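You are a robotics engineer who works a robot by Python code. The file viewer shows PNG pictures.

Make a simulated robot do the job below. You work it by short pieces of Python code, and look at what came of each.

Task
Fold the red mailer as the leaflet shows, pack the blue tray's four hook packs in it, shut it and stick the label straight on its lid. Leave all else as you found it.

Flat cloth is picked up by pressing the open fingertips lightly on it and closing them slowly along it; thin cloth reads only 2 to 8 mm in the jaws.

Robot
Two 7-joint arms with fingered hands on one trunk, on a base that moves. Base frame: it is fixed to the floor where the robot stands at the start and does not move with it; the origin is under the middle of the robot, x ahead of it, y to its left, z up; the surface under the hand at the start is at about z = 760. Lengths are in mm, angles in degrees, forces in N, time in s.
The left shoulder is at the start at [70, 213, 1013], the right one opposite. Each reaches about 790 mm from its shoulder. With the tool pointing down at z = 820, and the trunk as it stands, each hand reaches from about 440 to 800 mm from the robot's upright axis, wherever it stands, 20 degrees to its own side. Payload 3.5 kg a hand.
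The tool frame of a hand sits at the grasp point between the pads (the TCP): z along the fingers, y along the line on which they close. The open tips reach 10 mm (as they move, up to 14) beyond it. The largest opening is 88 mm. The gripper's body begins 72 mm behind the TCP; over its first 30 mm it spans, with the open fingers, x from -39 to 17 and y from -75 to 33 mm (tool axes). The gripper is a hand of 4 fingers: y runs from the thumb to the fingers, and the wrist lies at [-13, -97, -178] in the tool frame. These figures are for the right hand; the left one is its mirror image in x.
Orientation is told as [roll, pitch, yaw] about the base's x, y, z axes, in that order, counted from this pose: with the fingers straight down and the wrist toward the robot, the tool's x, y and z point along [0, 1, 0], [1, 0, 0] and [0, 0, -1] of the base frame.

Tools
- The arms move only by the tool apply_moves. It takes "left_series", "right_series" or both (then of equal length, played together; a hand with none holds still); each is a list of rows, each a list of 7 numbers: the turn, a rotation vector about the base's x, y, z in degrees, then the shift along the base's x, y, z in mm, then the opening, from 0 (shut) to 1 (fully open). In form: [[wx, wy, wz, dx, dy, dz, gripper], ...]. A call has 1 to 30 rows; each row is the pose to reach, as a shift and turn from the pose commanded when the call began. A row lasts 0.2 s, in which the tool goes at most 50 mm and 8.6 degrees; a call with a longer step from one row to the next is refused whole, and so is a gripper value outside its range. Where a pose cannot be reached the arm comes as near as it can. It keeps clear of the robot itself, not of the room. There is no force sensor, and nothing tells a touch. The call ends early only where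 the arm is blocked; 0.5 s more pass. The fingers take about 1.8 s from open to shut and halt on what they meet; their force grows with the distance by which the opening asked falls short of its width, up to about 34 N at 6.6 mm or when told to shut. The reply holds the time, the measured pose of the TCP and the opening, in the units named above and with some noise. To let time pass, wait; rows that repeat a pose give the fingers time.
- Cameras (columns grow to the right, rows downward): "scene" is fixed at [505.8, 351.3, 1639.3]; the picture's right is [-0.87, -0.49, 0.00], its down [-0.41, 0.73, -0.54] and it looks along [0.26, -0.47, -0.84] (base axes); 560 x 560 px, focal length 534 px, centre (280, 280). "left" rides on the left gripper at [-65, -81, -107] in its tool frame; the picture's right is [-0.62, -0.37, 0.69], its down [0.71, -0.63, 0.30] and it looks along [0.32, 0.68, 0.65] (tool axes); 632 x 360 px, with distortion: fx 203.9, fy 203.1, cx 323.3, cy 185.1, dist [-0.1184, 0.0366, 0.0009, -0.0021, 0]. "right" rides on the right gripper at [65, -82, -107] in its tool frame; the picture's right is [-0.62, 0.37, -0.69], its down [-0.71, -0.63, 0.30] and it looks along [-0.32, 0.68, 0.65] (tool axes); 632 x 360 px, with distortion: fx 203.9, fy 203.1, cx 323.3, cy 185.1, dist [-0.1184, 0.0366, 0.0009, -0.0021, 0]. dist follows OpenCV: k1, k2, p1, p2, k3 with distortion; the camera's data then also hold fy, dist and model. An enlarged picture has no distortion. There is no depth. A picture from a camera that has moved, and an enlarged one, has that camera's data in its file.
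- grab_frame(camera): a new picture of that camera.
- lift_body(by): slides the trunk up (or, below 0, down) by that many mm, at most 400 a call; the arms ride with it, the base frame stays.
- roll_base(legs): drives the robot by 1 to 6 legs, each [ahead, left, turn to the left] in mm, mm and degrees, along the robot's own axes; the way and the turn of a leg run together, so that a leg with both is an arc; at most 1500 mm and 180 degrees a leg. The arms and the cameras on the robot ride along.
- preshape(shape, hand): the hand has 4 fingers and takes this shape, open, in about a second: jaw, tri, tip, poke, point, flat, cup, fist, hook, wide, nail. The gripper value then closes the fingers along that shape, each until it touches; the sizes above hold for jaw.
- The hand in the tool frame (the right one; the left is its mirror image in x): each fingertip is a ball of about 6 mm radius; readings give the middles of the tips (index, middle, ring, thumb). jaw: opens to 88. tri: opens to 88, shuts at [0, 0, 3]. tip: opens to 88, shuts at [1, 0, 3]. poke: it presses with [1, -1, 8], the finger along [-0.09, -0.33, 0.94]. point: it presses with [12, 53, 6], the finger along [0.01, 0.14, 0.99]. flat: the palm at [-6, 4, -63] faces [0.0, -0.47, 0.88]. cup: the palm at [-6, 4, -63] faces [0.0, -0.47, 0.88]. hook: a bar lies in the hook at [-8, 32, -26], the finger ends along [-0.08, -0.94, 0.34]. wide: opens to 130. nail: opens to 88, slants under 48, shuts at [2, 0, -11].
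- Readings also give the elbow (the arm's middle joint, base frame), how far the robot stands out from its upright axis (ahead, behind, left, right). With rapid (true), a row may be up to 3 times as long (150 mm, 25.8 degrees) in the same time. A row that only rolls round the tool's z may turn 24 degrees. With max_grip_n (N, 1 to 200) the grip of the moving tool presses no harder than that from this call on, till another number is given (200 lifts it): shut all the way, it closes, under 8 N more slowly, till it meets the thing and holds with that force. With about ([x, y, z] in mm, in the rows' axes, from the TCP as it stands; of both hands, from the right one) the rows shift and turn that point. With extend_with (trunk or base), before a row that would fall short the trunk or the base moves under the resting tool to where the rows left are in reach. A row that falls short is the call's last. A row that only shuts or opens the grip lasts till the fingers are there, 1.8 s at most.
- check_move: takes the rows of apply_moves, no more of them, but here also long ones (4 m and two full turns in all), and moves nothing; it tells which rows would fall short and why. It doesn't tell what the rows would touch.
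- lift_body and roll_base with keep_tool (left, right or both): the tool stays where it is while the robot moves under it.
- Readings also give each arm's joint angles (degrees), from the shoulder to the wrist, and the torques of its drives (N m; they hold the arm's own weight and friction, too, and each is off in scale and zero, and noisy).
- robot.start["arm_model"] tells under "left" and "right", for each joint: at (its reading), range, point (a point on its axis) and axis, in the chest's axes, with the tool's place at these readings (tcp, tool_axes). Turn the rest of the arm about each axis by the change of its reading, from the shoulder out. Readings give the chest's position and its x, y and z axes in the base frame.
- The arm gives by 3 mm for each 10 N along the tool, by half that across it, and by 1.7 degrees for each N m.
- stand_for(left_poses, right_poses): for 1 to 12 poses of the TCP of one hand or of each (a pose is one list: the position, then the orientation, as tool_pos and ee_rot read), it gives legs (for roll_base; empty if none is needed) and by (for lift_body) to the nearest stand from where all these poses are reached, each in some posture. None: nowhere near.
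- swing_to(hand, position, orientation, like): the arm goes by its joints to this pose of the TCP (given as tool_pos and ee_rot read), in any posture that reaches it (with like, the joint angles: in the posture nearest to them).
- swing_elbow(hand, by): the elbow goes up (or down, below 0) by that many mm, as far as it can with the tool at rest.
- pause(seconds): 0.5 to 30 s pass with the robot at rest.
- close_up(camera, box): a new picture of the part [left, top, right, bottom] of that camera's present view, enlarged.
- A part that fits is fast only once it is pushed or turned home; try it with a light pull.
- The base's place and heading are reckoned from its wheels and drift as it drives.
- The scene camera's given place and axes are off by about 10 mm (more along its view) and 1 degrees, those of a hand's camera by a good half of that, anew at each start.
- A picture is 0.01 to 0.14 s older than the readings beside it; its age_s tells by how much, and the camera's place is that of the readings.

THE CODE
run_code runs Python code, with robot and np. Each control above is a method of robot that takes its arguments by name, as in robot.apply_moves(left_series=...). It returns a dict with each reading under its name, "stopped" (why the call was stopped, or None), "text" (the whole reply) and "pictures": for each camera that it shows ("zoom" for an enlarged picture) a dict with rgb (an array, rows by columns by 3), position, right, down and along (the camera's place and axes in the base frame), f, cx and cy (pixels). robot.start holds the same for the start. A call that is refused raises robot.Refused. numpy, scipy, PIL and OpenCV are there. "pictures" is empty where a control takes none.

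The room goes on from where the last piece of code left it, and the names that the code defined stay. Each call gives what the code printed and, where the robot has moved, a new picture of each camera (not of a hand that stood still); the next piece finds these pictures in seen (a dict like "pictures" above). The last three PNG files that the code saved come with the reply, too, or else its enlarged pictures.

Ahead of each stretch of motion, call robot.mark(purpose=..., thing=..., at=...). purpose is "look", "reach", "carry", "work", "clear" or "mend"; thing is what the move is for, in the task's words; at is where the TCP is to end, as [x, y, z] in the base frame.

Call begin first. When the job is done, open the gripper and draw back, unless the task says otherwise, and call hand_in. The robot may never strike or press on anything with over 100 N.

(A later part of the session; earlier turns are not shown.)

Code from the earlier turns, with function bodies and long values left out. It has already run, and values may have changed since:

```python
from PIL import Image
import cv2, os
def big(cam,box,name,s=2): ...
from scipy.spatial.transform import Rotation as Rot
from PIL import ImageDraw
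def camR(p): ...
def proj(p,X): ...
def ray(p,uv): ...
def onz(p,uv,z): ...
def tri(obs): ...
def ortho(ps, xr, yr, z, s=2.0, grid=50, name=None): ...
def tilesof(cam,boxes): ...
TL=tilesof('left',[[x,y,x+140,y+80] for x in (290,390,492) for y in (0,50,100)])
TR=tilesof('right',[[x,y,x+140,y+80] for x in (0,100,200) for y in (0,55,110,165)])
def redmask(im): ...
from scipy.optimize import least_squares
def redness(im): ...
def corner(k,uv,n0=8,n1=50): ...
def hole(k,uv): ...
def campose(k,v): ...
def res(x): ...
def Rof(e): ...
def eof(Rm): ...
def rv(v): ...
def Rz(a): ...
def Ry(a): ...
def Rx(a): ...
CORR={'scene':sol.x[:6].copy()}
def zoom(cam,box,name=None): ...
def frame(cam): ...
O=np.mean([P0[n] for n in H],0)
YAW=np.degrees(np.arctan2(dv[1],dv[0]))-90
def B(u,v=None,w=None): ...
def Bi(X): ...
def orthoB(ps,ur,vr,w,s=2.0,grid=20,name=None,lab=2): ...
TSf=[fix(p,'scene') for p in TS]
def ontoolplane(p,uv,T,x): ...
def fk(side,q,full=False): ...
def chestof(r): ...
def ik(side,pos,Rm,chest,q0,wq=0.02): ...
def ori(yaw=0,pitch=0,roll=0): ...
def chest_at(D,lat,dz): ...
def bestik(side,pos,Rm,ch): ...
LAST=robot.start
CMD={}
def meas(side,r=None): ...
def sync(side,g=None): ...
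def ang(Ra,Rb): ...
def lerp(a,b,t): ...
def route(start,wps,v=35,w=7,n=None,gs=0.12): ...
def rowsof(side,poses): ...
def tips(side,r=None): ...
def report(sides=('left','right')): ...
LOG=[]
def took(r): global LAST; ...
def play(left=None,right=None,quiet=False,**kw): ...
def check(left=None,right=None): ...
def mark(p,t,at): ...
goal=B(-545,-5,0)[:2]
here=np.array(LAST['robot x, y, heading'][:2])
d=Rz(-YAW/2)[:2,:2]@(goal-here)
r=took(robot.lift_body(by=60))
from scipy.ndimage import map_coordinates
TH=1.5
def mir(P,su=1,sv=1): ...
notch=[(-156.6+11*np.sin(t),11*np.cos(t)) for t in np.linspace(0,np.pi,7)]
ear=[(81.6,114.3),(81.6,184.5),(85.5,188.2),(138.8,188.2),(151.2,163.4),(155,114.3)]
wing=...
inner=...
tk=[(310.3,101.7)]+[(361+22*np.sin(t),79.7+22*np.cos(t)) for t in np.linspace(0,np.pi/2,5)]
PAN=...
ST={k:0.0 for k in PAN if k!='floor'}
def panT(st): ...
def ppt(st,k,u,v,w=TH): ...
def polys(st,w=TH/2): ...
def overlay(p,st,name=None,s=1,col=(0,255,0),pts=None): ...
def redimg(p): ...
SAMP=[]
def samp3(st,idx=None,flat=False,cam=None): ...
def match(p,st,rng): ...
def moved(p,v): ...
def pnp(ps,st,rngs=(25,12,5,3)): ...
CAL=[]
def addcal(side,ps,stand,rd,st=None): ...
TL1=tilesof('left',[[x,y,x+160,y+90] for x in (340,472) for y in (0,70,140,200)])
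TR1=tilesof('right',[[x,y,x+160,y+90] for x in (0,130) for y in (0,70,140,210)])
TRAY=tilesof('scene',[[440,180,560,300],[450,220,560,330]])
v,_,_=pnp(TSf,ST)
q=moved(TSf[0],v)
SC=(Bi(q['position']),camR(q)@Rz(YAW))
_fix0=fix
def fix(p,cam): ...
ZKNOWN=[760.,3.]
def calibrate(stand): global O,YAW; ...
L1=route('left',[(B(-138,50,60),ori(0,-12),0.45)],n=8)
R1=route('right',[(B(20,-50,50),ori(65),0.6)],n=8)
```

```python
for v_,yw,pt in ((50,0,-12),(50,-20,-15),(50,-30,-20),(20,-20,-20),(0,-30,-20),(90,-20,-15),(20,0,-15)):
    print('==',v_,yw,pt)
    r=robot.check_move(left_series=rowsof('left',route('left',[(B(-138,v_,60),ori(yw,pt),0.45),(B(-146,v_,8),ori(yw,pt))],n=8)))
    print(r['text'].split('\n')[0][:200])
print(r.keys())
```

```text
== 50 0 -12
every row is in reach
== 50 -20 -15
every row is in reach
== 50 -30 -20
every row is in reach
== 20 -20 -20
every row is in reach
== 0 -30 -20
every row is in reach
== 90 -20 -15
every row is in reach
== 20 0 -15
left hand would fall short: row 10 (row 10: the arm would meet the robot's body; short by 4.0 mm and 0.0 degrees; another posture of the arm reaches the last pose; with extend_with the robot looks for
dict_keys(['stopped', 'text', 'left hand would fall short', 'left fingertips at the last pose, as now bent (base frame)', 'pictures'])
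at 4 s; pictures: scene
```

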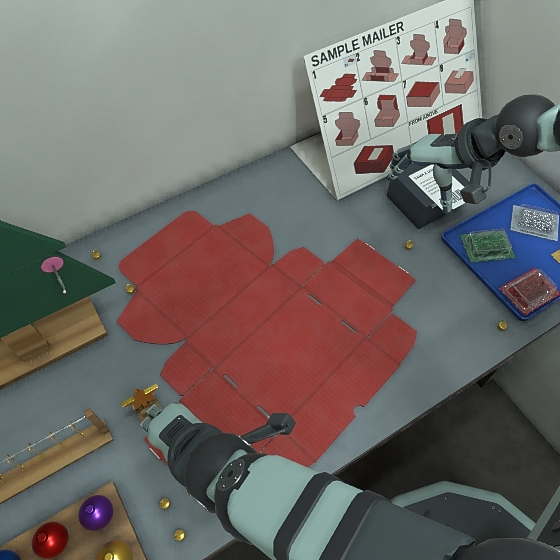

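```python
mark('reach','front wall of the red mailer',B(-146,50,45))
took(robot.preshape(shape='nail',hand='left')); print(LAST['left_fingertips'],LAST['left_width'])
L1=route('left',[(B(-110,110,130),ori(-8,-6),0.7),(B(-146,50,45),ori(-15,-12),0.45)],n=9)
R1=route('right',[(B(5,-90,130),ori(45),0.75),(B(20,-50,35),ori(65),0.6)],n=9)
play(L1,R1)
```

```text
[[0.1, 48.3, 0.8], [6.3, -3.1, -37.6], [21.2, -6.1, -43.6], [1.0, -49.3, 0.4]] 86.1
left nail box [-145.4   49.1   44.8] err [ 0.6 -0.9 -0.2] rot [-0.  -0.   0.1] w 39.9 q [133. -17.  33. 138.  38.  50.  34.]
   tips tool [[-0.6, 26.6, -10.0], [8.0, -2.9, -39.2], [21.1, -5.8, -46.9], [-0.7, -26.3, -10.8]] box [[-122.5, 42.4, 60.1], [-154.0, 59.7, 82.5], [-154.9, 73.5, 89.4], [-172.6, 55.7, 49.8]]
   tq [7.15, 2.44, 1.08, 0.16, 0.64, 0.36, 0.13]
right jaw box [ 20.5 -52.6  34.8] err [ 0.5 -2.6 -0.2] rot [ 0.1  0.  -0. ] w 53.0 q [117.   4.  11.  81. -23. -18. -54.]
   tips tool [[5.5, 31.4, 2.8], [-9.6, 32.0, 3.1], [-22.6, 33.3, 0.0], [-0.1, -33.1, 3.3]] box [[28.8, -21.9, 32.0], [42.8, -27.7, 31.7], [55.1, -32.0, 34.8], [6.6, -82.7, 31.4]]
   tq [16.34, -0.25, 2.49, -3.33, -0.67, 0.24, 0.14]
at 8 s; pictures: scene, right, left
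```

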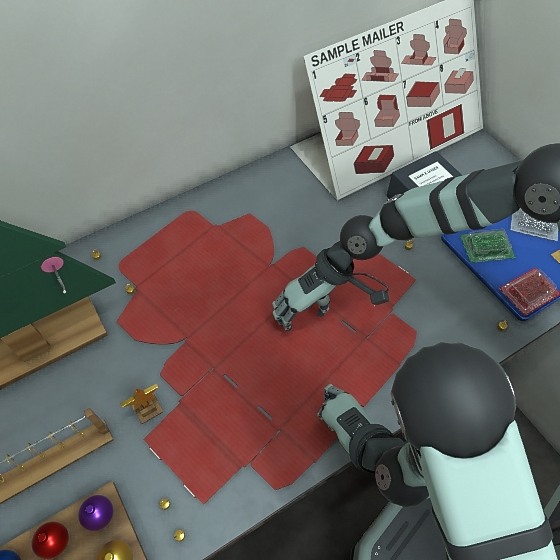

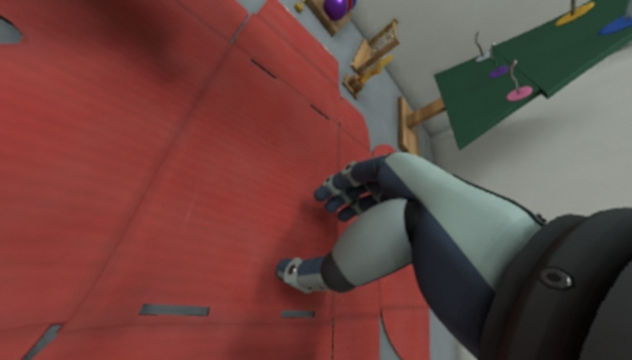

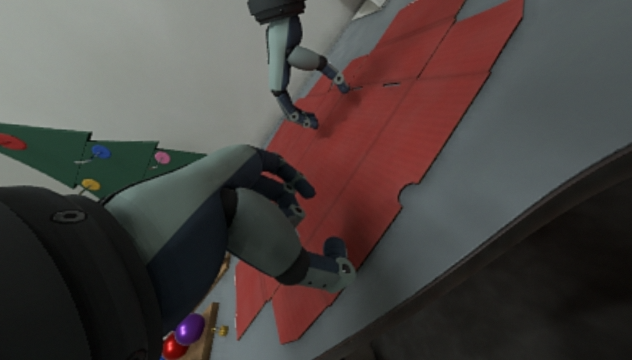

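```python
TL2=tilesof('left',[[x,y,x+160,y+90] for x,y in ((220,270),(300,200),(340,130),(390,60),(400,0))])
TR2=tilesof('right',[[x,y,x+200,y+114] for x,y in ((0,0),(170,0),(200,80),(0,245),(200,245),(100,130))])
addcal('left',TL2,1,LAST); addcal('right',TR2,1,LAST); calibrate(1)
pz=zoom('left',[280,230,386,300]); overlay(pz,ST,'z1.png',2,pts=tips('left'))
pz2=zoom('left',[250,150,356,220]); overlay(pz2,ST,'z2.png',2,pts=tips('left'))
pz3=zoom('left',[260,60,370,140]); overlay(pz3,ST,'z3.png',2,pts=tips('right'))
```

```text
left 1 [ 1.09  0.68  1.09 -0.01  0.04 -0.  ] 110 0.19
right 1 [ 3.61 -3.86  3.59  0.35  0.36  0.68] 152 0.57
cal cost 18.9 L [ 4.42  3.97 -2.87  0.23  0.25  0.1 ] R [-0.22  2.93  0.58  0.37  0.03  0.35] O [695.48   1.26 760.93] YAW -13.1
at 8 s; pictures: z1.png, z2.png, z3.png
```

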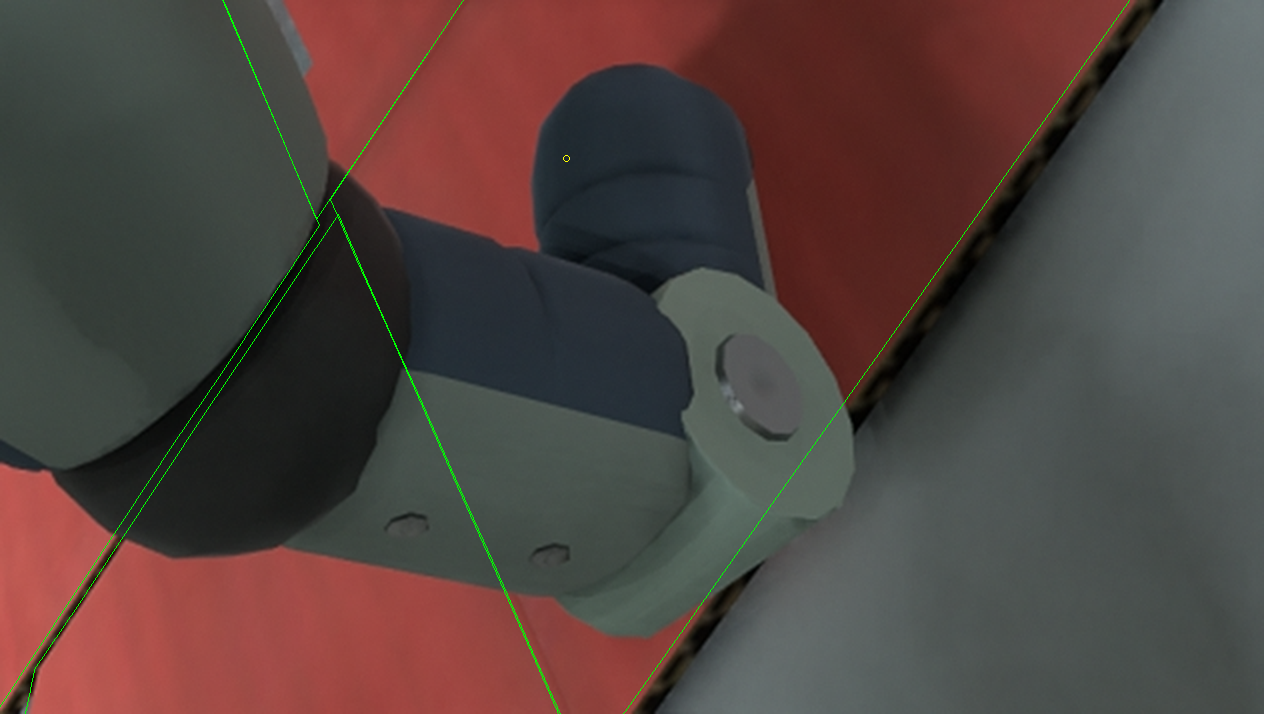

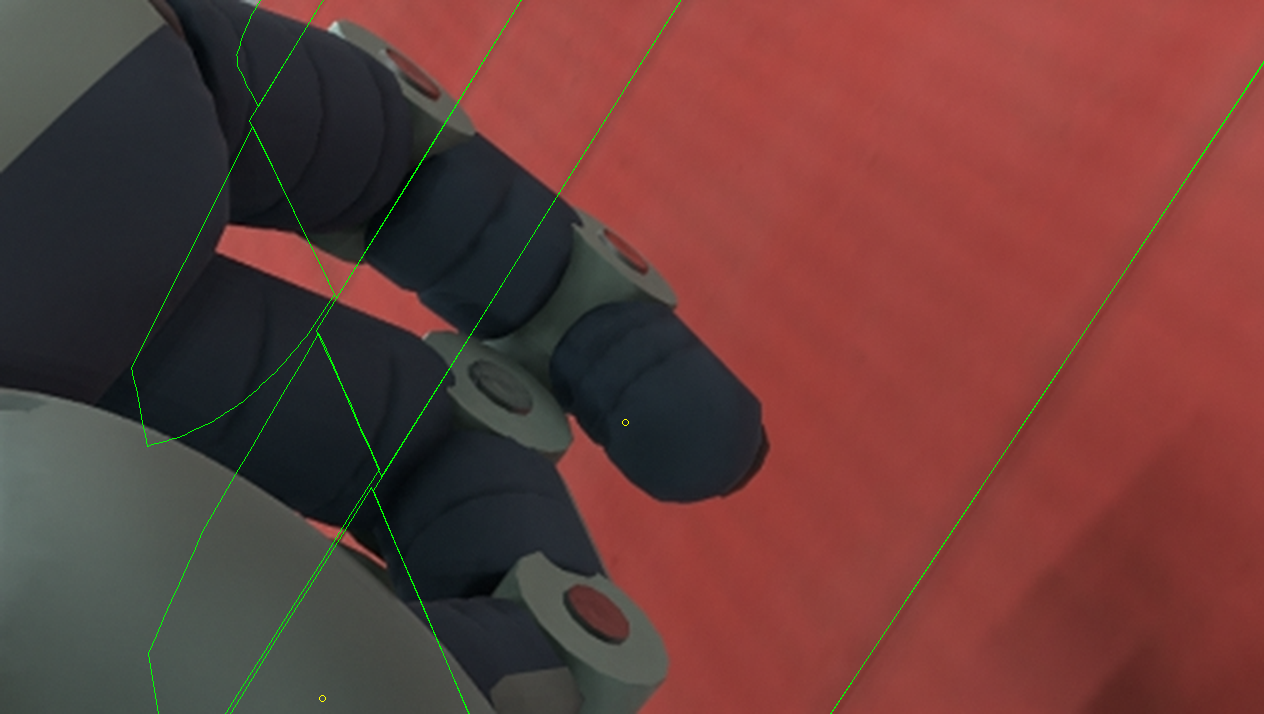

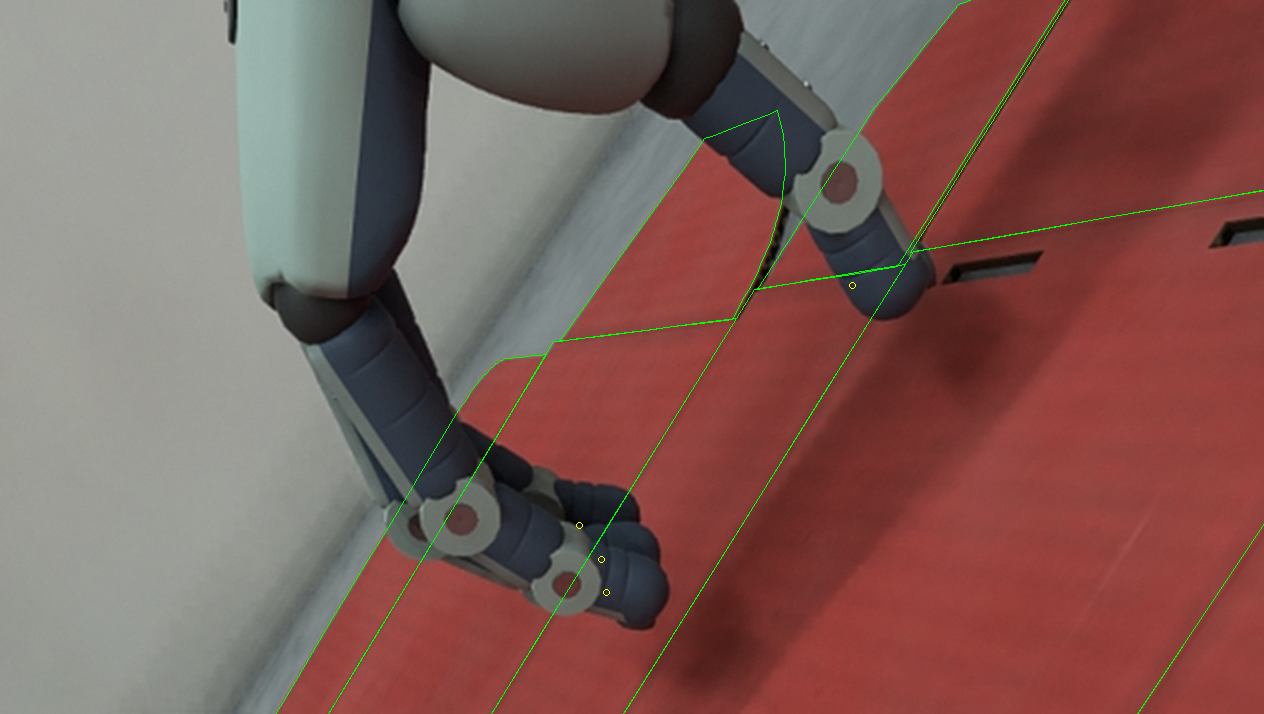

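```python
for sv in (1,-1):
    for su in (1,-1):
        for vv,nn in ((108.5,1),(113.2,-1)):
            for uu in np.linspace(29,54,4): SAMP.append(('floor',np.array([uu*su,vv*sv]),np.array([0,nn*sv*1.]),np.array([1.,0])))
        for uu,nn in ((25.5,1),(57.5,-1)):
            for vv in (110.2,111.5): SAMP.append(('floor',np.array([uu*su,vv*sv]),np.array([nn*su*1.,0]),np.array([0,1.])))
TR2b=tilesof('right',[[0,0,100,57],[200,0,300,57],[230,40,330,97],[280,80,380,137],[330,60,400,150],[120,280,220,337],[260,290,360,347],[0,303,100,360],[350,280,450,360]])
CAL.pop(); addcal('right',TR2b,1,LAST)
q=moved(TR2b[0],pnp(TR2b,ST)[0]); fr=frame('right'); fr['position']=q['position']; fr['right'],fr['down'],fr['along']=camR(q); overlay(fr,ST,'z1.png',2,pts=tips('right'))
pa=zoom('right',[262,240,368,300]); overlay(pa,ST,'z2.png',2,pts=tips('right'))
pb=zoom('right',[290,165,396,225]); overlay(pb,ST,'z3.png',2,pts=tips('right'))
for p,uv,r_,X in ((pz,(640,170),106,tips('left')[3]),(pz2,(682,421),81,tips('left')[0]),(pz3,(885,277),43,tips('right')[3]),(pz3,(635,591),33,tips('right')[0])):
    c=camR(p)@(X-p['position']); print(p['f'],c,r_/2/p['f']*c[2])
```

```text
right 1 [ 2.96 -0.2   4.83  0.19  0.62  0.91] 142 0.39
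962.9 [  2.21  37.84 124.21] 6.837016505492819
1020.9 [-16.91   5.04 161.06] 6.389404306035562
836.8 [  24.6  -131.56  273.89] 7.037188384013844
836.8 [-17.04 -88.76 298.9 ] 5.893791651946804
at 8 s; pictures: z1.png, z2.png, z3.png
```

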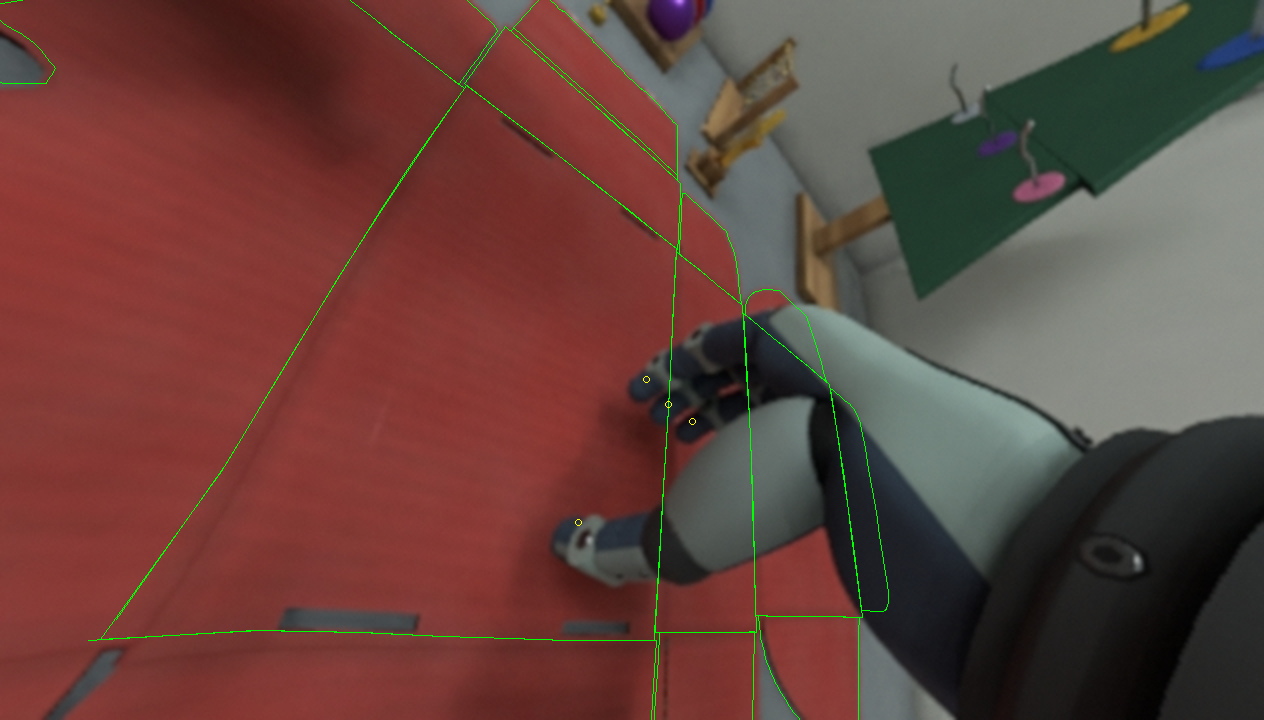

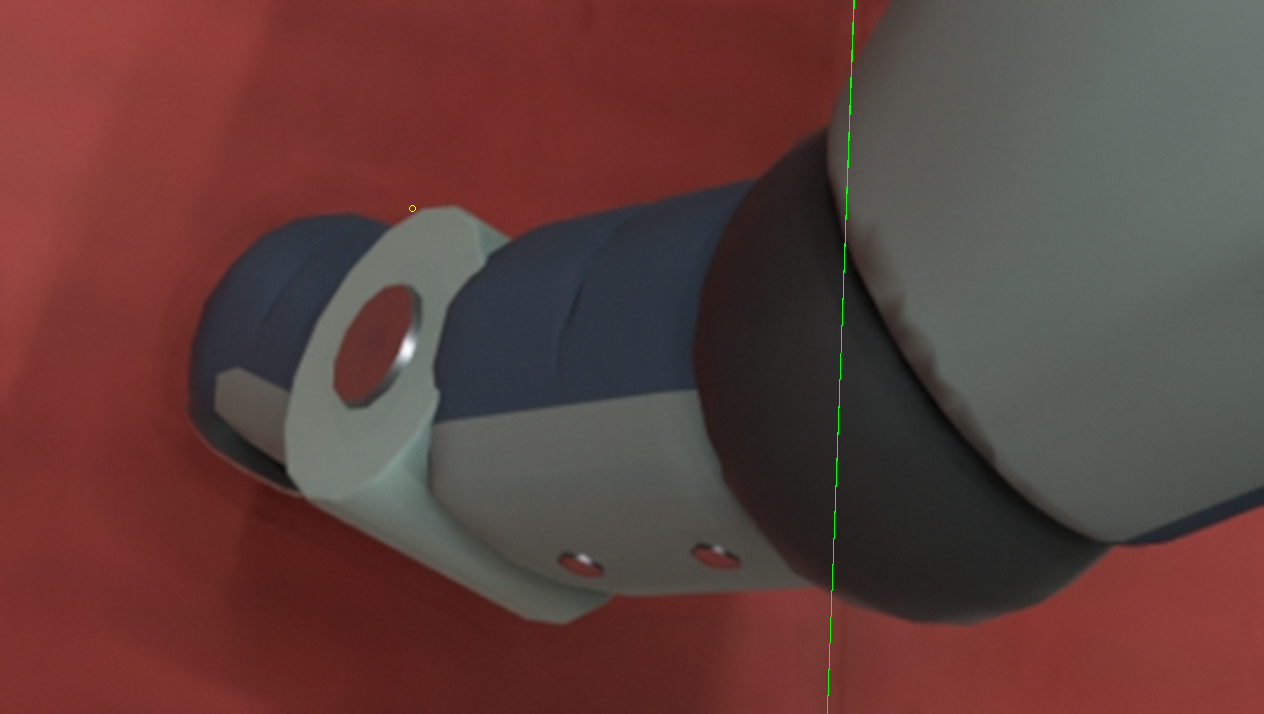

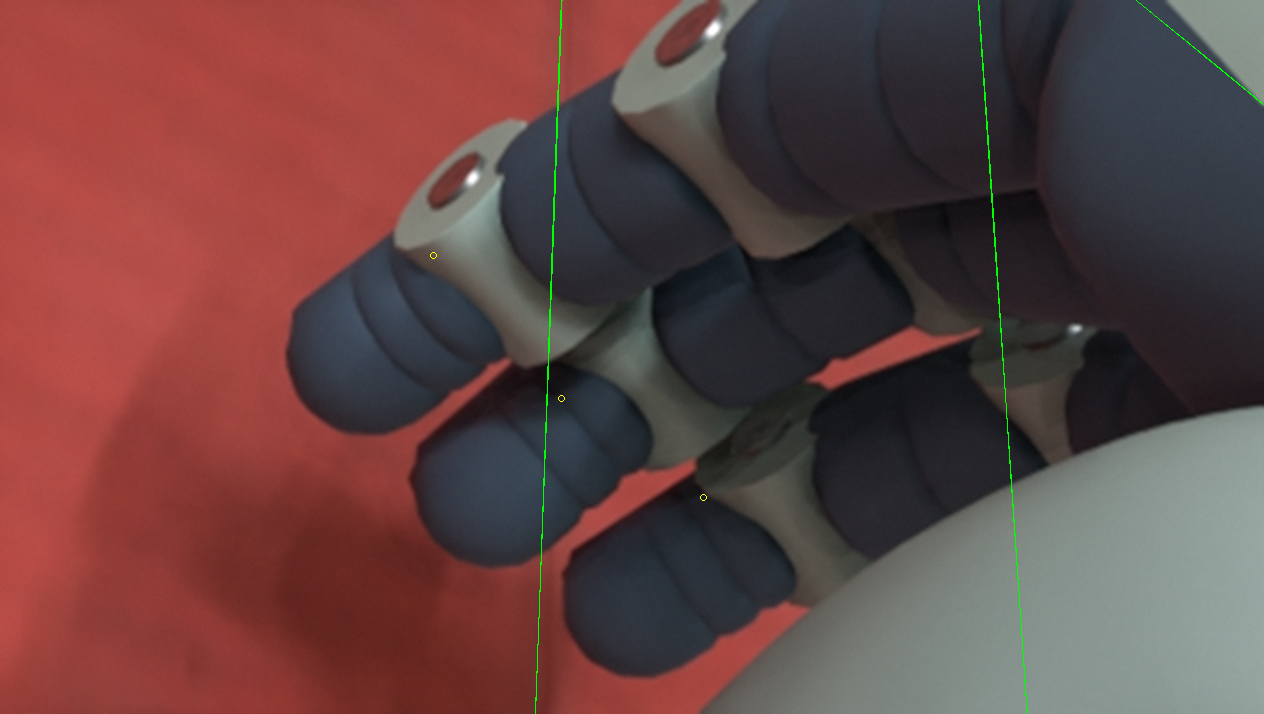

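```python
CAL.pop()
TIPOBS=[]
def addtip(p,uv,X,own=True):
    dc=camR(p)@ray(p,np.array(uv)); TIPOBS.append(dict(side=p['cam'],raw=p['raw'],dc=dc,X=X,sig=0.5 if own else 1.0))
tl,tr=tips('left'),tips('right')
for p,uv,X,own in ((pz,(640,170),tl[3],1),(pz2,(682,421),tl[0],1),(pz3,(885,277),tr[3],0),(pz3,(635,591),tr[0],0),(pa,(305,325),tr[3],1),(pb,(368,355),tr[0],1),(pb,(495,485),tr[1],1),(pb,(645,595),tr[2],1)):
    addtip(p,np.array(uv)/2,X,own)
def calibrate(stand,show=False):
    global O,YAW
    ns=max(c['stand'] for c in CAL)+1
    def cam(c,x):
        v=x[:6] if c['side']=='left' else x[6:12]
        Rm=camR(c['raw']); U,_,Vt=np.linalg.svd(Rm); Rm=U@Vt
        return c['raw']['position']+Rm.T@v[:3], Rm@rv(Rm.T@v[3:]).T
    def f(x):
        r=[]
        for c in CAL:
            s=x[13+3*c['stand']:16+3*c['stand']]; pos,R2=cam(c,x)
            pb=np.array([s[0],s[1],x[12]])+Rz(s[2])@c['pos']; Rb=c['R']@Rz(s[2]).T
            r+=list((pos-pb)/1.0)+list(np.degrees(Rot.from_matrix(R2.T@Rb).as_rotvec())/0.15)
        for c in TIPOBS:
            pos,R2=cam(c,x); d=R2@(c['X']-pos); r+=list((d-c['dc']*np.linalg.norm(d))/c['sig'])
        for v in (x[:6],x[6:12]): r+=list(v[:3]/3.5)+list(v[3:]/0.35)
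        r+=[(x[12]-ZKNOWN[0])/ZKNOWN[1]]
        return np.array(r)
    s=least_squares(f,np.r_[CORR['left'],CORR['right'],O[2],np.tile([O[0],O[1],YAW],ns)],loss='soft_l1'); x=s.x
    CORR['left']=x[:6]; CORR['right']=x[6:12]; O=np.array([x[13+3*stand],x[14+3*stand],x[12]]); YAW=x[15+3*stand]
    print('cal cost',round(s.cost,1),'L',x[:6],'R',x[6:12],'O',O,'YAW',round(YAW,2))
    if show: print(s.fun[:6*len(CAL)].reshape(-1,6),s.fun[6*len(CAL):-13].reshape(-1,3))
calibrate(1,True)
TR2b=[fix(p,'right') for p in TR2b+TR2]
fr=frame('right'); overlay(fr,ST,'z1.png',2,pts=tips('right'))
print(pnp(TR2b,ST,(12,6,3)))
print(fr['raw'],meas('right')[0]+meas('right')[1]@np.array([65,-82,-107]))
```

```text
cal cost 12.1 L [ 0.06  2.64 -2.27 -0.09  0.13 -0.12] R [ 4.19 -3.03  1.74  0.55  0.08 -0.01] O [700.18   3.08 764.54] YAW -12.67
[[ 0.24  0.58  0.19  0.46  0.59  0.32]
 [-0.24 -0.58  1.11 -1.39  0.03 -0.08]
 [ 0.1   0.23 -0.49 -0.06  0.04 -0.33]
 [ 1.16 -1.16  0.78  0.11 -0.32  0.02]
 [-1.62  0.63 -1.44  0.01  0.15  0.01]] [[-0.44  0.07  0.  ]
 [ 0.31  1.02 -0.01]
 [ 0.36  0.48  0.19]
 [ 0.31 -0.47 -0.13]
 [ 1.86  0.7   0.05]
 [ 0.03 -0.94  0.05]
 [ 0.53  0.85 -0.11]
 [-0.39 -0.79  0.16]]
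(array([0.03, 0.93, 1.44, 0.11, 0.08, 0.04]), 366, np.float64(0.25429740714170745))
{'position': array([606.9, -79.9, 902.6]), 'right': array([ 0.71, -0.09,  0.69]), 'down': array([ 0.18, -0.94, -0.31]), 'along': array([ 0.68,  0.34, -0.65])} [606.43 -78.56 903.57]
at 8 s; pictures: z1.png
```

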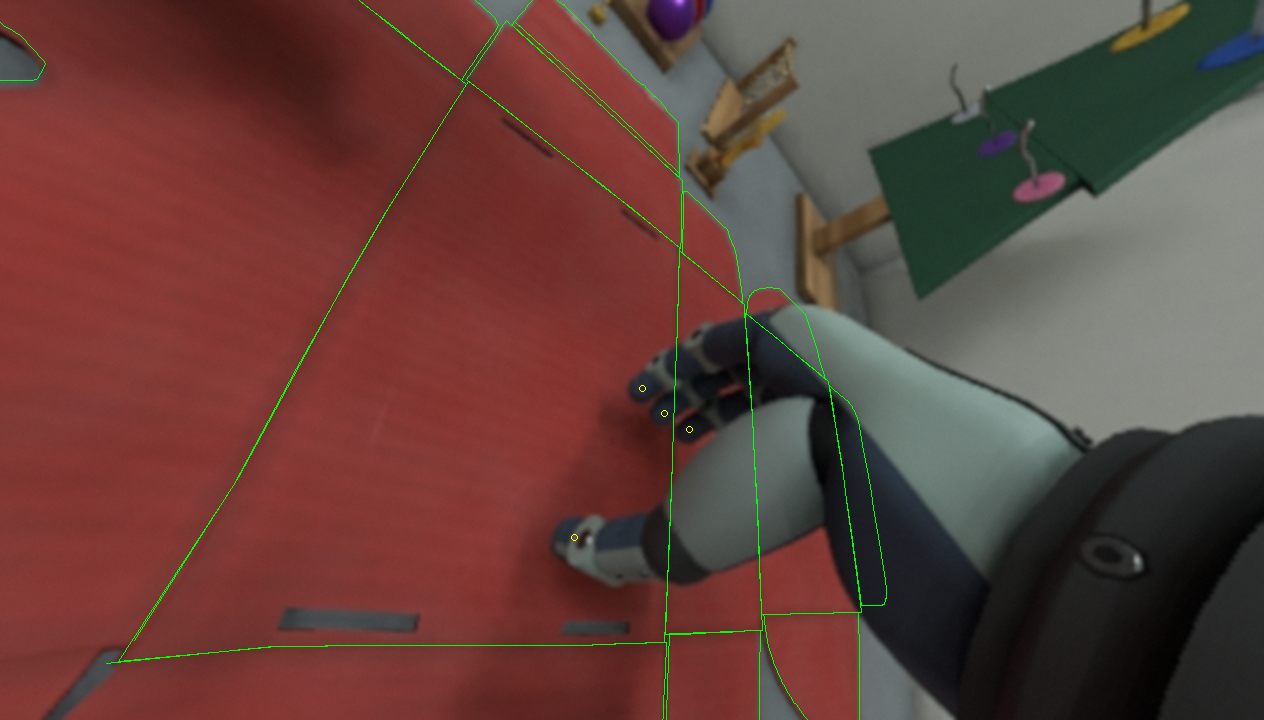

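```python
addcal('right',TR2b,1,LAST); ZKNOWN=[762,4]; calibrate(1)
pz,pz2,pz3=[fix(p,'left') for p in (pz,pz2,pz3)]; pa,pb=[fix(p,'right') for p in (pa,pb)]
TLm=meas('left'); TRm=meas('right')
for x in (-8,-9,-10,-11): print('L thumb IP',ontoolplane(pz,(380,192.5),TLm,x))
for x in (-6,-7,-8,-9): print('L index DIP',ontoolplane(pz2,(312.5,125),TLm,x),'PIP',ontoolplane(pz2,(207,37),TLm,x-2))
for n,a,b in (('tIP',(838,182),(pa,(372,345))),('iDIP',(566,584),(pb,(453,181))),('iPIP',(460,519),(pb,(686,35)))):
    X,e=tri([(pz3,np.array(a)/2),(b[0],np.array(b[1])/2)]); print(n,(X-TRm[0])@TRm[1],e)
p=zoom('left',[296,100,356,134]); Image.fromarray(p['rgb']).resize((1264,714),Image.LANCZOS).save('z1.png')
p=zoom('left',[315,68,375,102]); Image.fromarray(p['rgb']).resize((1264,714),Image.LANCZOS).save('z2.png')
big('scene',[300,365,380,445],'z3.png')
report()
```

```text
right 1 [0.03 0.94 1.44 0.11 0.08 0.04] 367 0.26
cal cost 12.6 L [ 0.1   2.67 -2.1  -0.08  0.13 -0.11] R [ 4.32 -3.13  1.49  0.56  0.05  0.04] O [700.14   2.7  764.29] YAW -12.7
L thumb IP [ -8.   -46.08 -20.1 ]
L thumb IP [ -9.   -46.75 -21.66]
L thumb IP [-10.   -47.43 -23.22]
L thumb IP [-11.   -48.1  -24.79]
L index DIP [ -6.    40.77 -14.68] PIP [ -8.    50.19 -34.06]
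L index DIP [ -7.    38.63 -16.28] PIP [ -9.    47.81 -35.38]
L index DIP [ -8.    36.49 -17.89] PIP [-10.    45.42 -36.69]
L index DIP [ -9.    34.34 -19.49] PIP [-11.    43.03 -38.01]
tIP [  7.5  -39.24 -15.16] [0.22771839251978981, 0.2277183925199557]
iDIP [12.56 35.89 -9.66] [0.15843839487297803, 0.1584383948729569]
iPIP [ 14.42  36.97 -30.94] [0.23078312069656956, 0.2307831206965007]
left nail box [-145.3   49.2   42.3] err [ 0.6 -0.9 -0.2] rot [-0.  -0.   0.1] w 39.9 q [133. -17.  33. 138.  38.  50.  34.]
   tips tool [[-0.6, 26.6, -10.0], [8.0, -2.9, -39.2], [21.1, -5.8, -46.9], [-0.7, -26.3, -10.8]] box [[-122.4, 42.4, 57.6], [-153.8, 59.8, 80.1], [-154.7, 73.6, 87.0], [-172.5, 55.9, 47.4]]
   tq [7.15, 2.44, 1.08, 0.16, 0.64, 0.36, 0.13]
right jaw box [ 20.2 -53.3  32.3] err [ 0.5 -2.6 -0.2] rot [ 0.1  0.  -0. ] w 53.0 q [117.   4.  11.  81. -23. -18. -54.]
   tips tool [[5.5, 31.4, 2.8], [-9.6, 32.0, 3.1], [-22.6, 33.3, 0.0], [-0.1, -33.1, 3.3]] box [[28.6, -22.5, 29.6], [42.5, -28.4, 29.3], [54.8, -32.8, 32.3], [6.1, -83.2, 29.0]]
   tq [16.34, -0.25, 2.49, -3.33, -0.67, 0.24, 0.14]
at 8 s; pictures: z1.png, z2.png, z3.png
```

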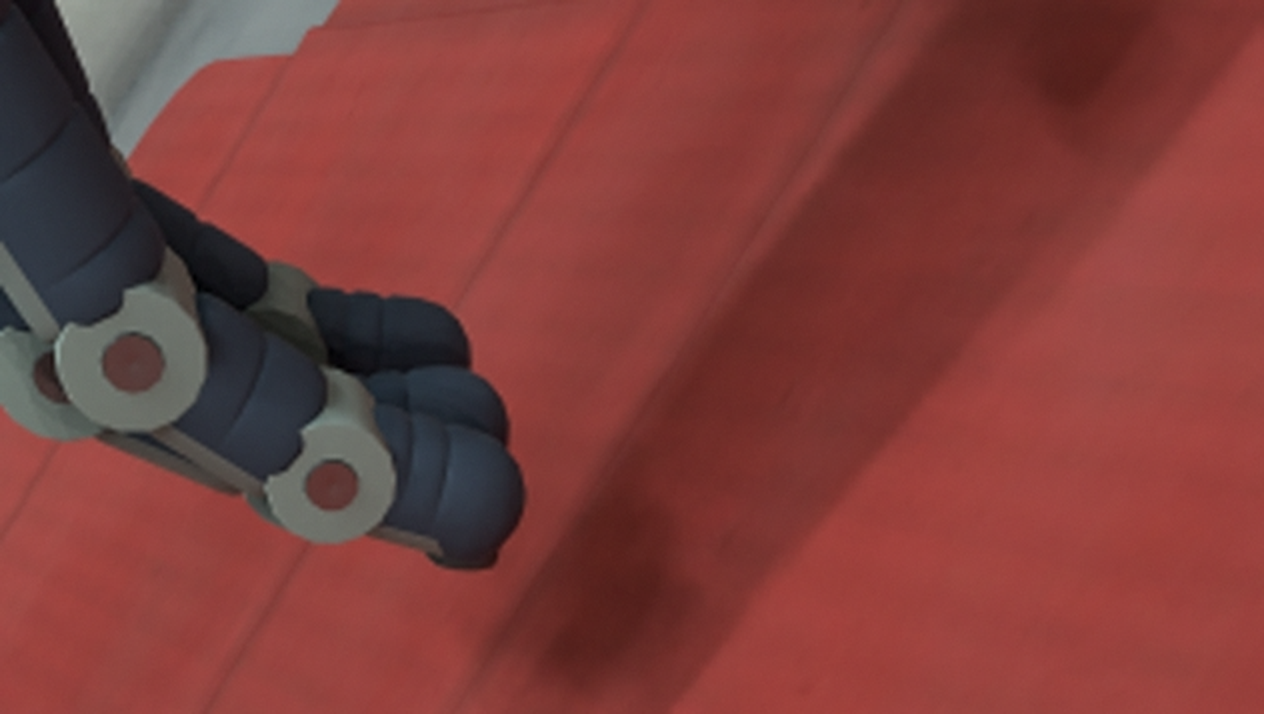

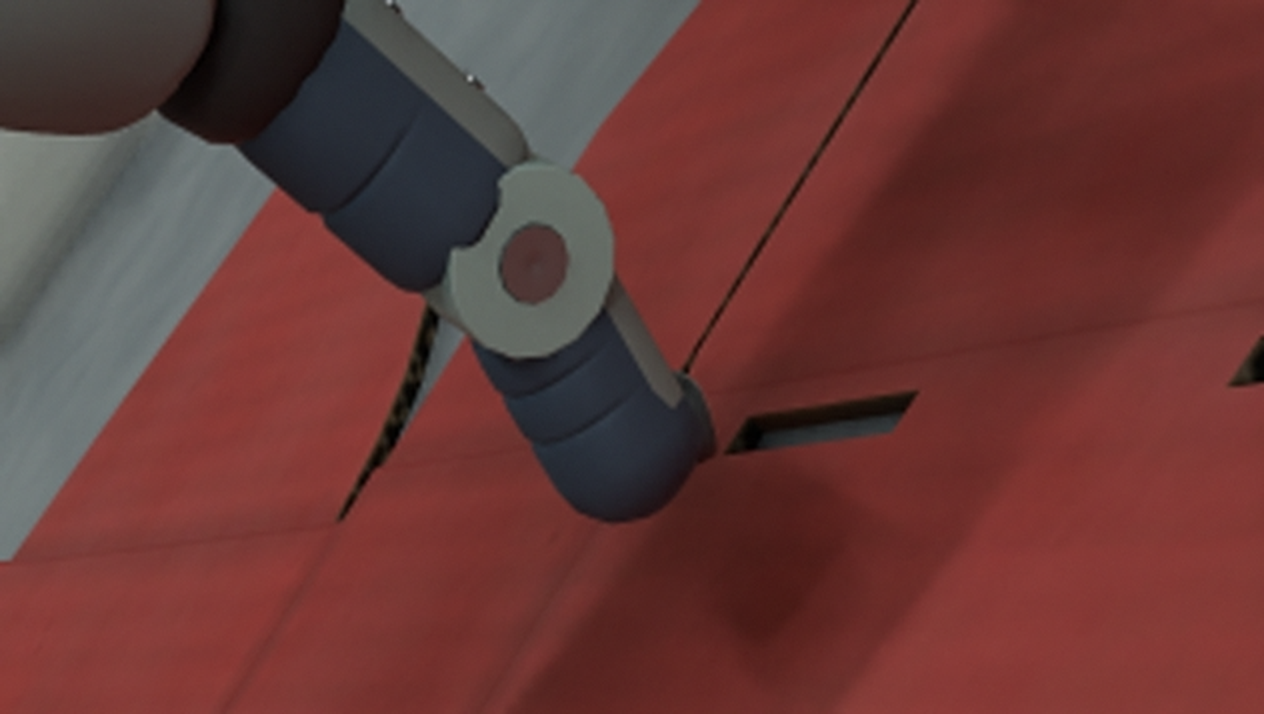

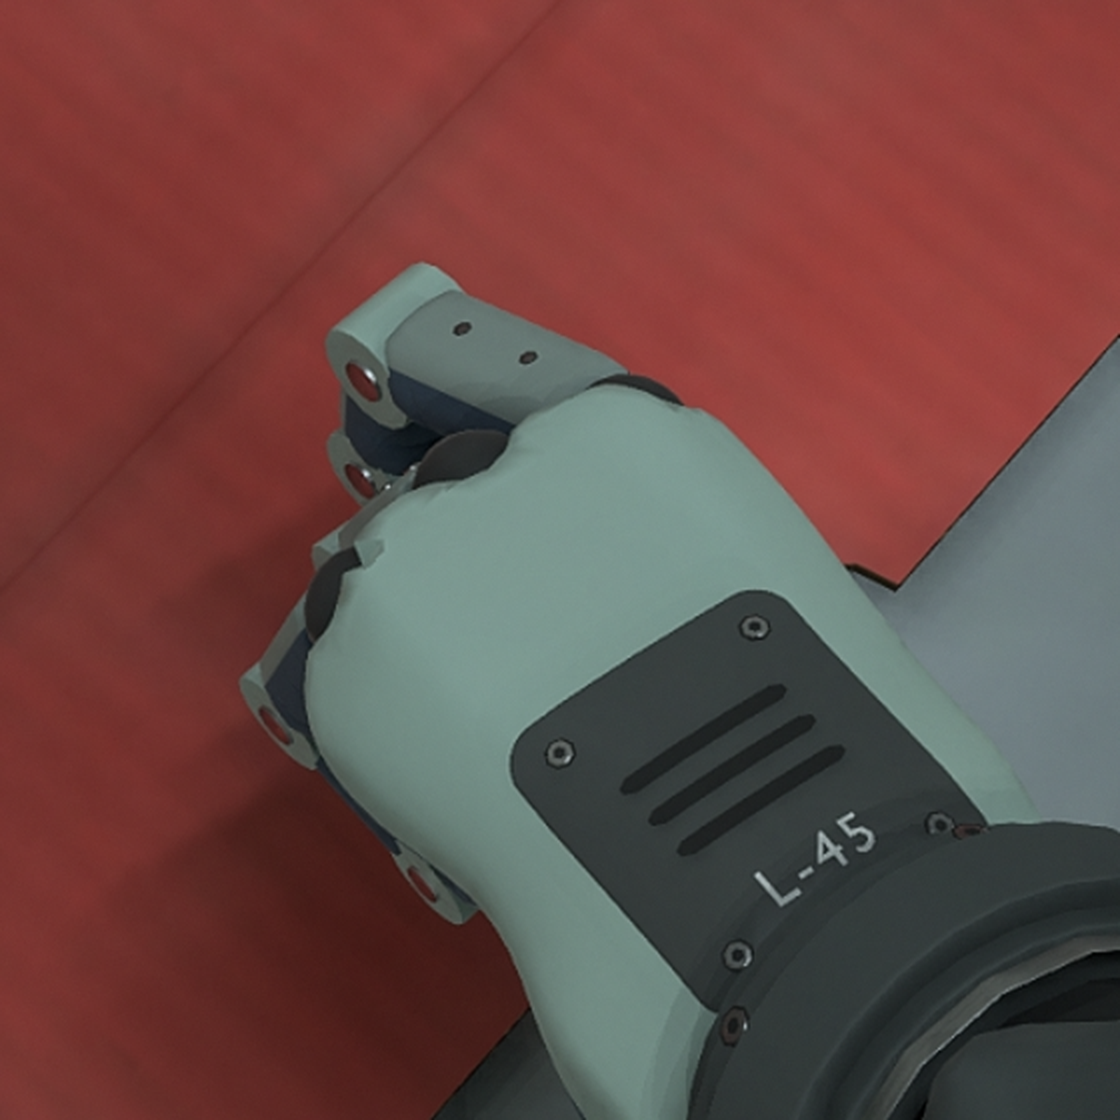

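```python
def tipT(side,i): return np.array(LAST[side+'_fingertips'][i],float)
def at_tip(pt,Rm,tt,g): return (B(pt)-Rm@tt,Rm,g)
TQ0={s:np.array(LAST[s+'_joint torques']) for s in ('left','right')}
THL=tipT('left',3)
mark('reach','front wall of the red mailer',at_tip((-169,56,9),ori(-15,-6),THL,0.45)[0])
L1=route('left',[at_tip((-169,56,16),ori(-15,-6),THL,0.45)],v=15)+route(at_tip((-169,56,16),ori(-15,-6),THL,0.45),[at_tip((-169,56,9),ori(-15,-6),THL,0.45)],v=4)
R1=route('right',[(B(20,-50,16),ori(65),0.6)],v=8)+route((B(20,-50,16),ori(65),0.6),[(B(20,-50,9.5),ori(65),0.6)],v=3.5)
play(L1,R1)
def force(side,tq0):
    q=np.array(LAST[side+'_joint angles']); J=np.zeros((3,7))
    for i in range(7):
        d=np.zeros(7); d[i]=0.1; J[:,i]=(fk(side,q+d)[0]-fk(side,q)[0])/np.radians(0.1)/1000
    dt=np.array(LAST[side+'_joint torques'])-tq0; wts=np.array([1/0.5,1/0.5,1/0.3,1/0.3,1/0.08,1/0.08,1/0.05])
    F=np.linalg.lstsq(J.T*wts[:,None],dt*wts,rcond=None)[0]
    return (chestof(LAST)[1]@F)@Rz(YAW)
print(force('left',TQ0['left']),force('right',TQ0['right']))
p=zoom('left',[280,225,386,295]); overlay(p,ST,'z1.png',2,pts=tips('left'))
p=zoom('left',[270,70,380,150]); overlay(p,ST,'z2.png',2,pts=tips('right'))
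```

```text
left nail box [-143.6   49.5    1.6] err [-1.2 -0.1  0.6] rot [-0.4  0.1 -0.2] w 39.9 q [124. -10.  31. 132.  33.  47.  19.]
   tips tool [[-0.9, 26.0, -10.8], [8.0, -2.9, -39.2], [21.1, -5.8, -46.9], [-0.7, -26.3, -10.8]] box [[-120.0, 42.2, 15.1], [-148.2, 59.3, 40.2], [-148.3, 73.0, 47.5], [-170.1, 56.1, 9.6]]
   tq [7.57, 1.46, 1.95, 0.15, 0.35, 0.34, 0.13]
right jaw box [ 19.4 -51.2   9.7] err [-0.6 -1.2  0.2] rot [ 0.1  0.  -0.3] w 53.0 q [113.   3.  11.  79. -23. -16. -55.]
   tips tool [[5.5, 31.4, 2.8], [-9.6, 32.0, 3.1], [-22.6, 33.3, 0.0], [-0.1, -33.1, 3.3]] box [[27.8, -20.4, 7.0], [41.7, -26.4, 6.7], [54.1, -30.7, 9.7], [5.3, -81.2, 6.4]]
   tq [16.51, 0.03, 2.41, -3.12, -0.71, 0.26, 0.11]
[-0.93 -1.09  0.34] [-0.07 -0.08  0.25]
at 9 s; pictures: scene, right, left, z1.png, z2.png
```

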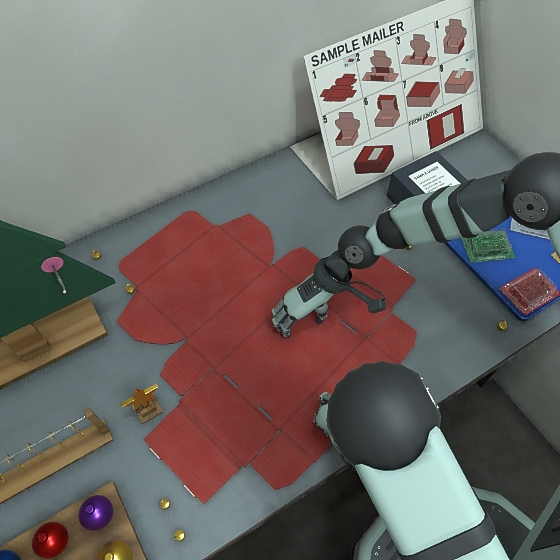

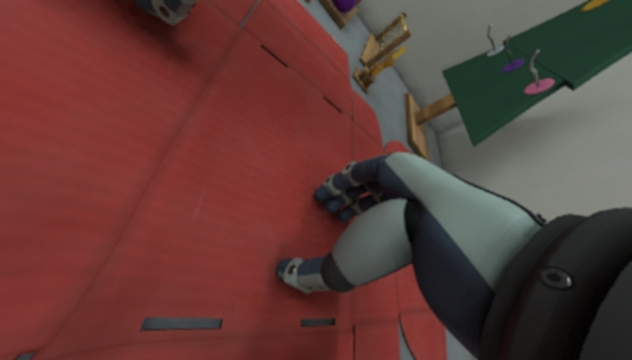

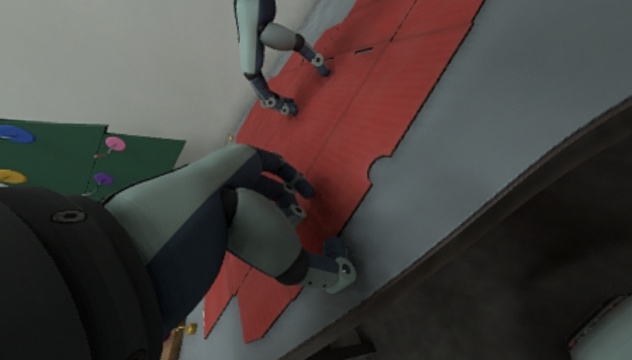

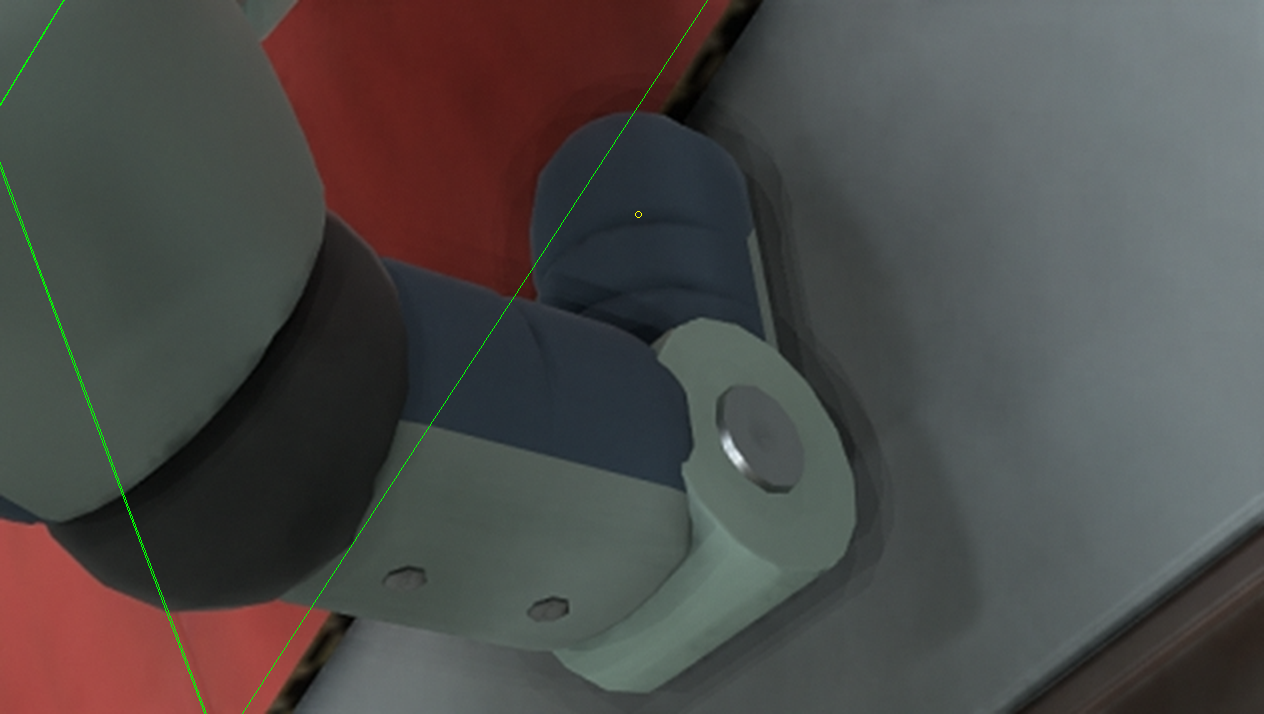

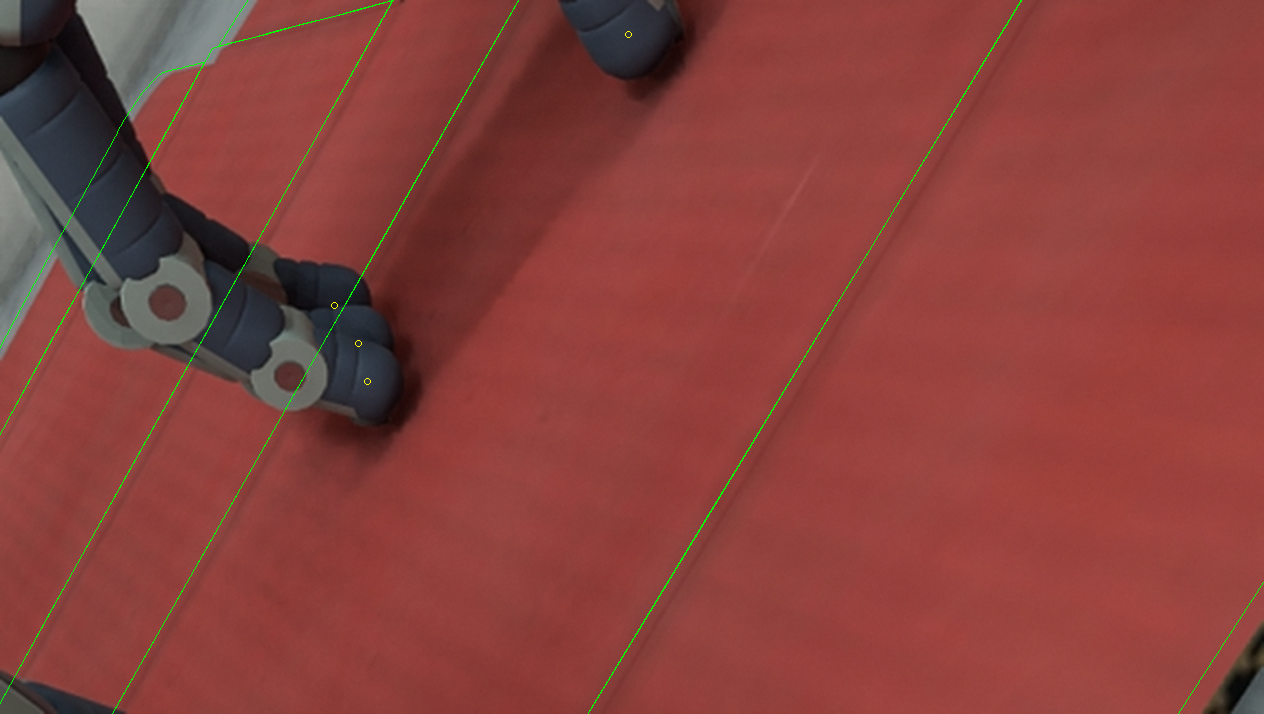

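```python
TQ0={s:np.array(LAST[s+'_joint torques']) for s in ('left','right')}
def shift(side,d,g=None):
    c=CMD[side]; return (c[0]+Rz(YAW)@np.array(d,float),c[1],c[2] if g is None else g)
play(route('left',[shift('left',(0,0,-4.5))],n=2),route('right',[shift('right',(0,0,-5))],n=2))
print(force('left',TQ0['left']),force('right',TQ0['right']))
p=zoom('left',[270,60,380,140]); overlay(p,ST,'z2.png',2,pts=tips('right'))
```

```text
left nail box [-144.9   51.4   -1.6] err [-2.4  1.8  1.9] rot [-0.4  0.1 -0.2] w 39.9 q [123. -10.  30. 131.  33.  48.  19.]
   tips tool [[-0.9, 26.0, -10.8], [8.0, -2.9, -39.2], [21.1, -5.8, -46.9], [-0.7, -26.3, -10.8]] box [[-121.2, 44.1, 11.9], [-149.5, 61.2, 37.0], [-149.6, 74.9, 44.3], [-171.4, 57.9, 6.4]]
   tq [7.39, 2.47, 1.82, 0.08, 0.19, 0.39, 0.07]
right jaw box [ 19.2 -50.5   8.2] err [-0.8 -0.5  3.7] rot [ 0.1 -0.  -0.3] w 52.8 q [113.   3.  11.  79. -23. -16. -55.]
   tips tool [[5.5, 31.4, 2.8], [-9.6, 32.0, 3.1], [-22.6, 33.3, 0.0], [-0.1, -33.1, 3.3]] box [[27.7, -19.8, 5.5], [41.6, -25.7, 5.2], [53.9, -30.1, 8.3], [5.2, -80.5, 4.9]]
   tq [13.87, -0.62, 1.44, -2.34, -0.14, -0.11, 0.1]
[ 0.33 -0.53 -0.7 ] [-0.52 -0.32 -4.52]
at 10 s; pictures: scene, left, z2.png
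```

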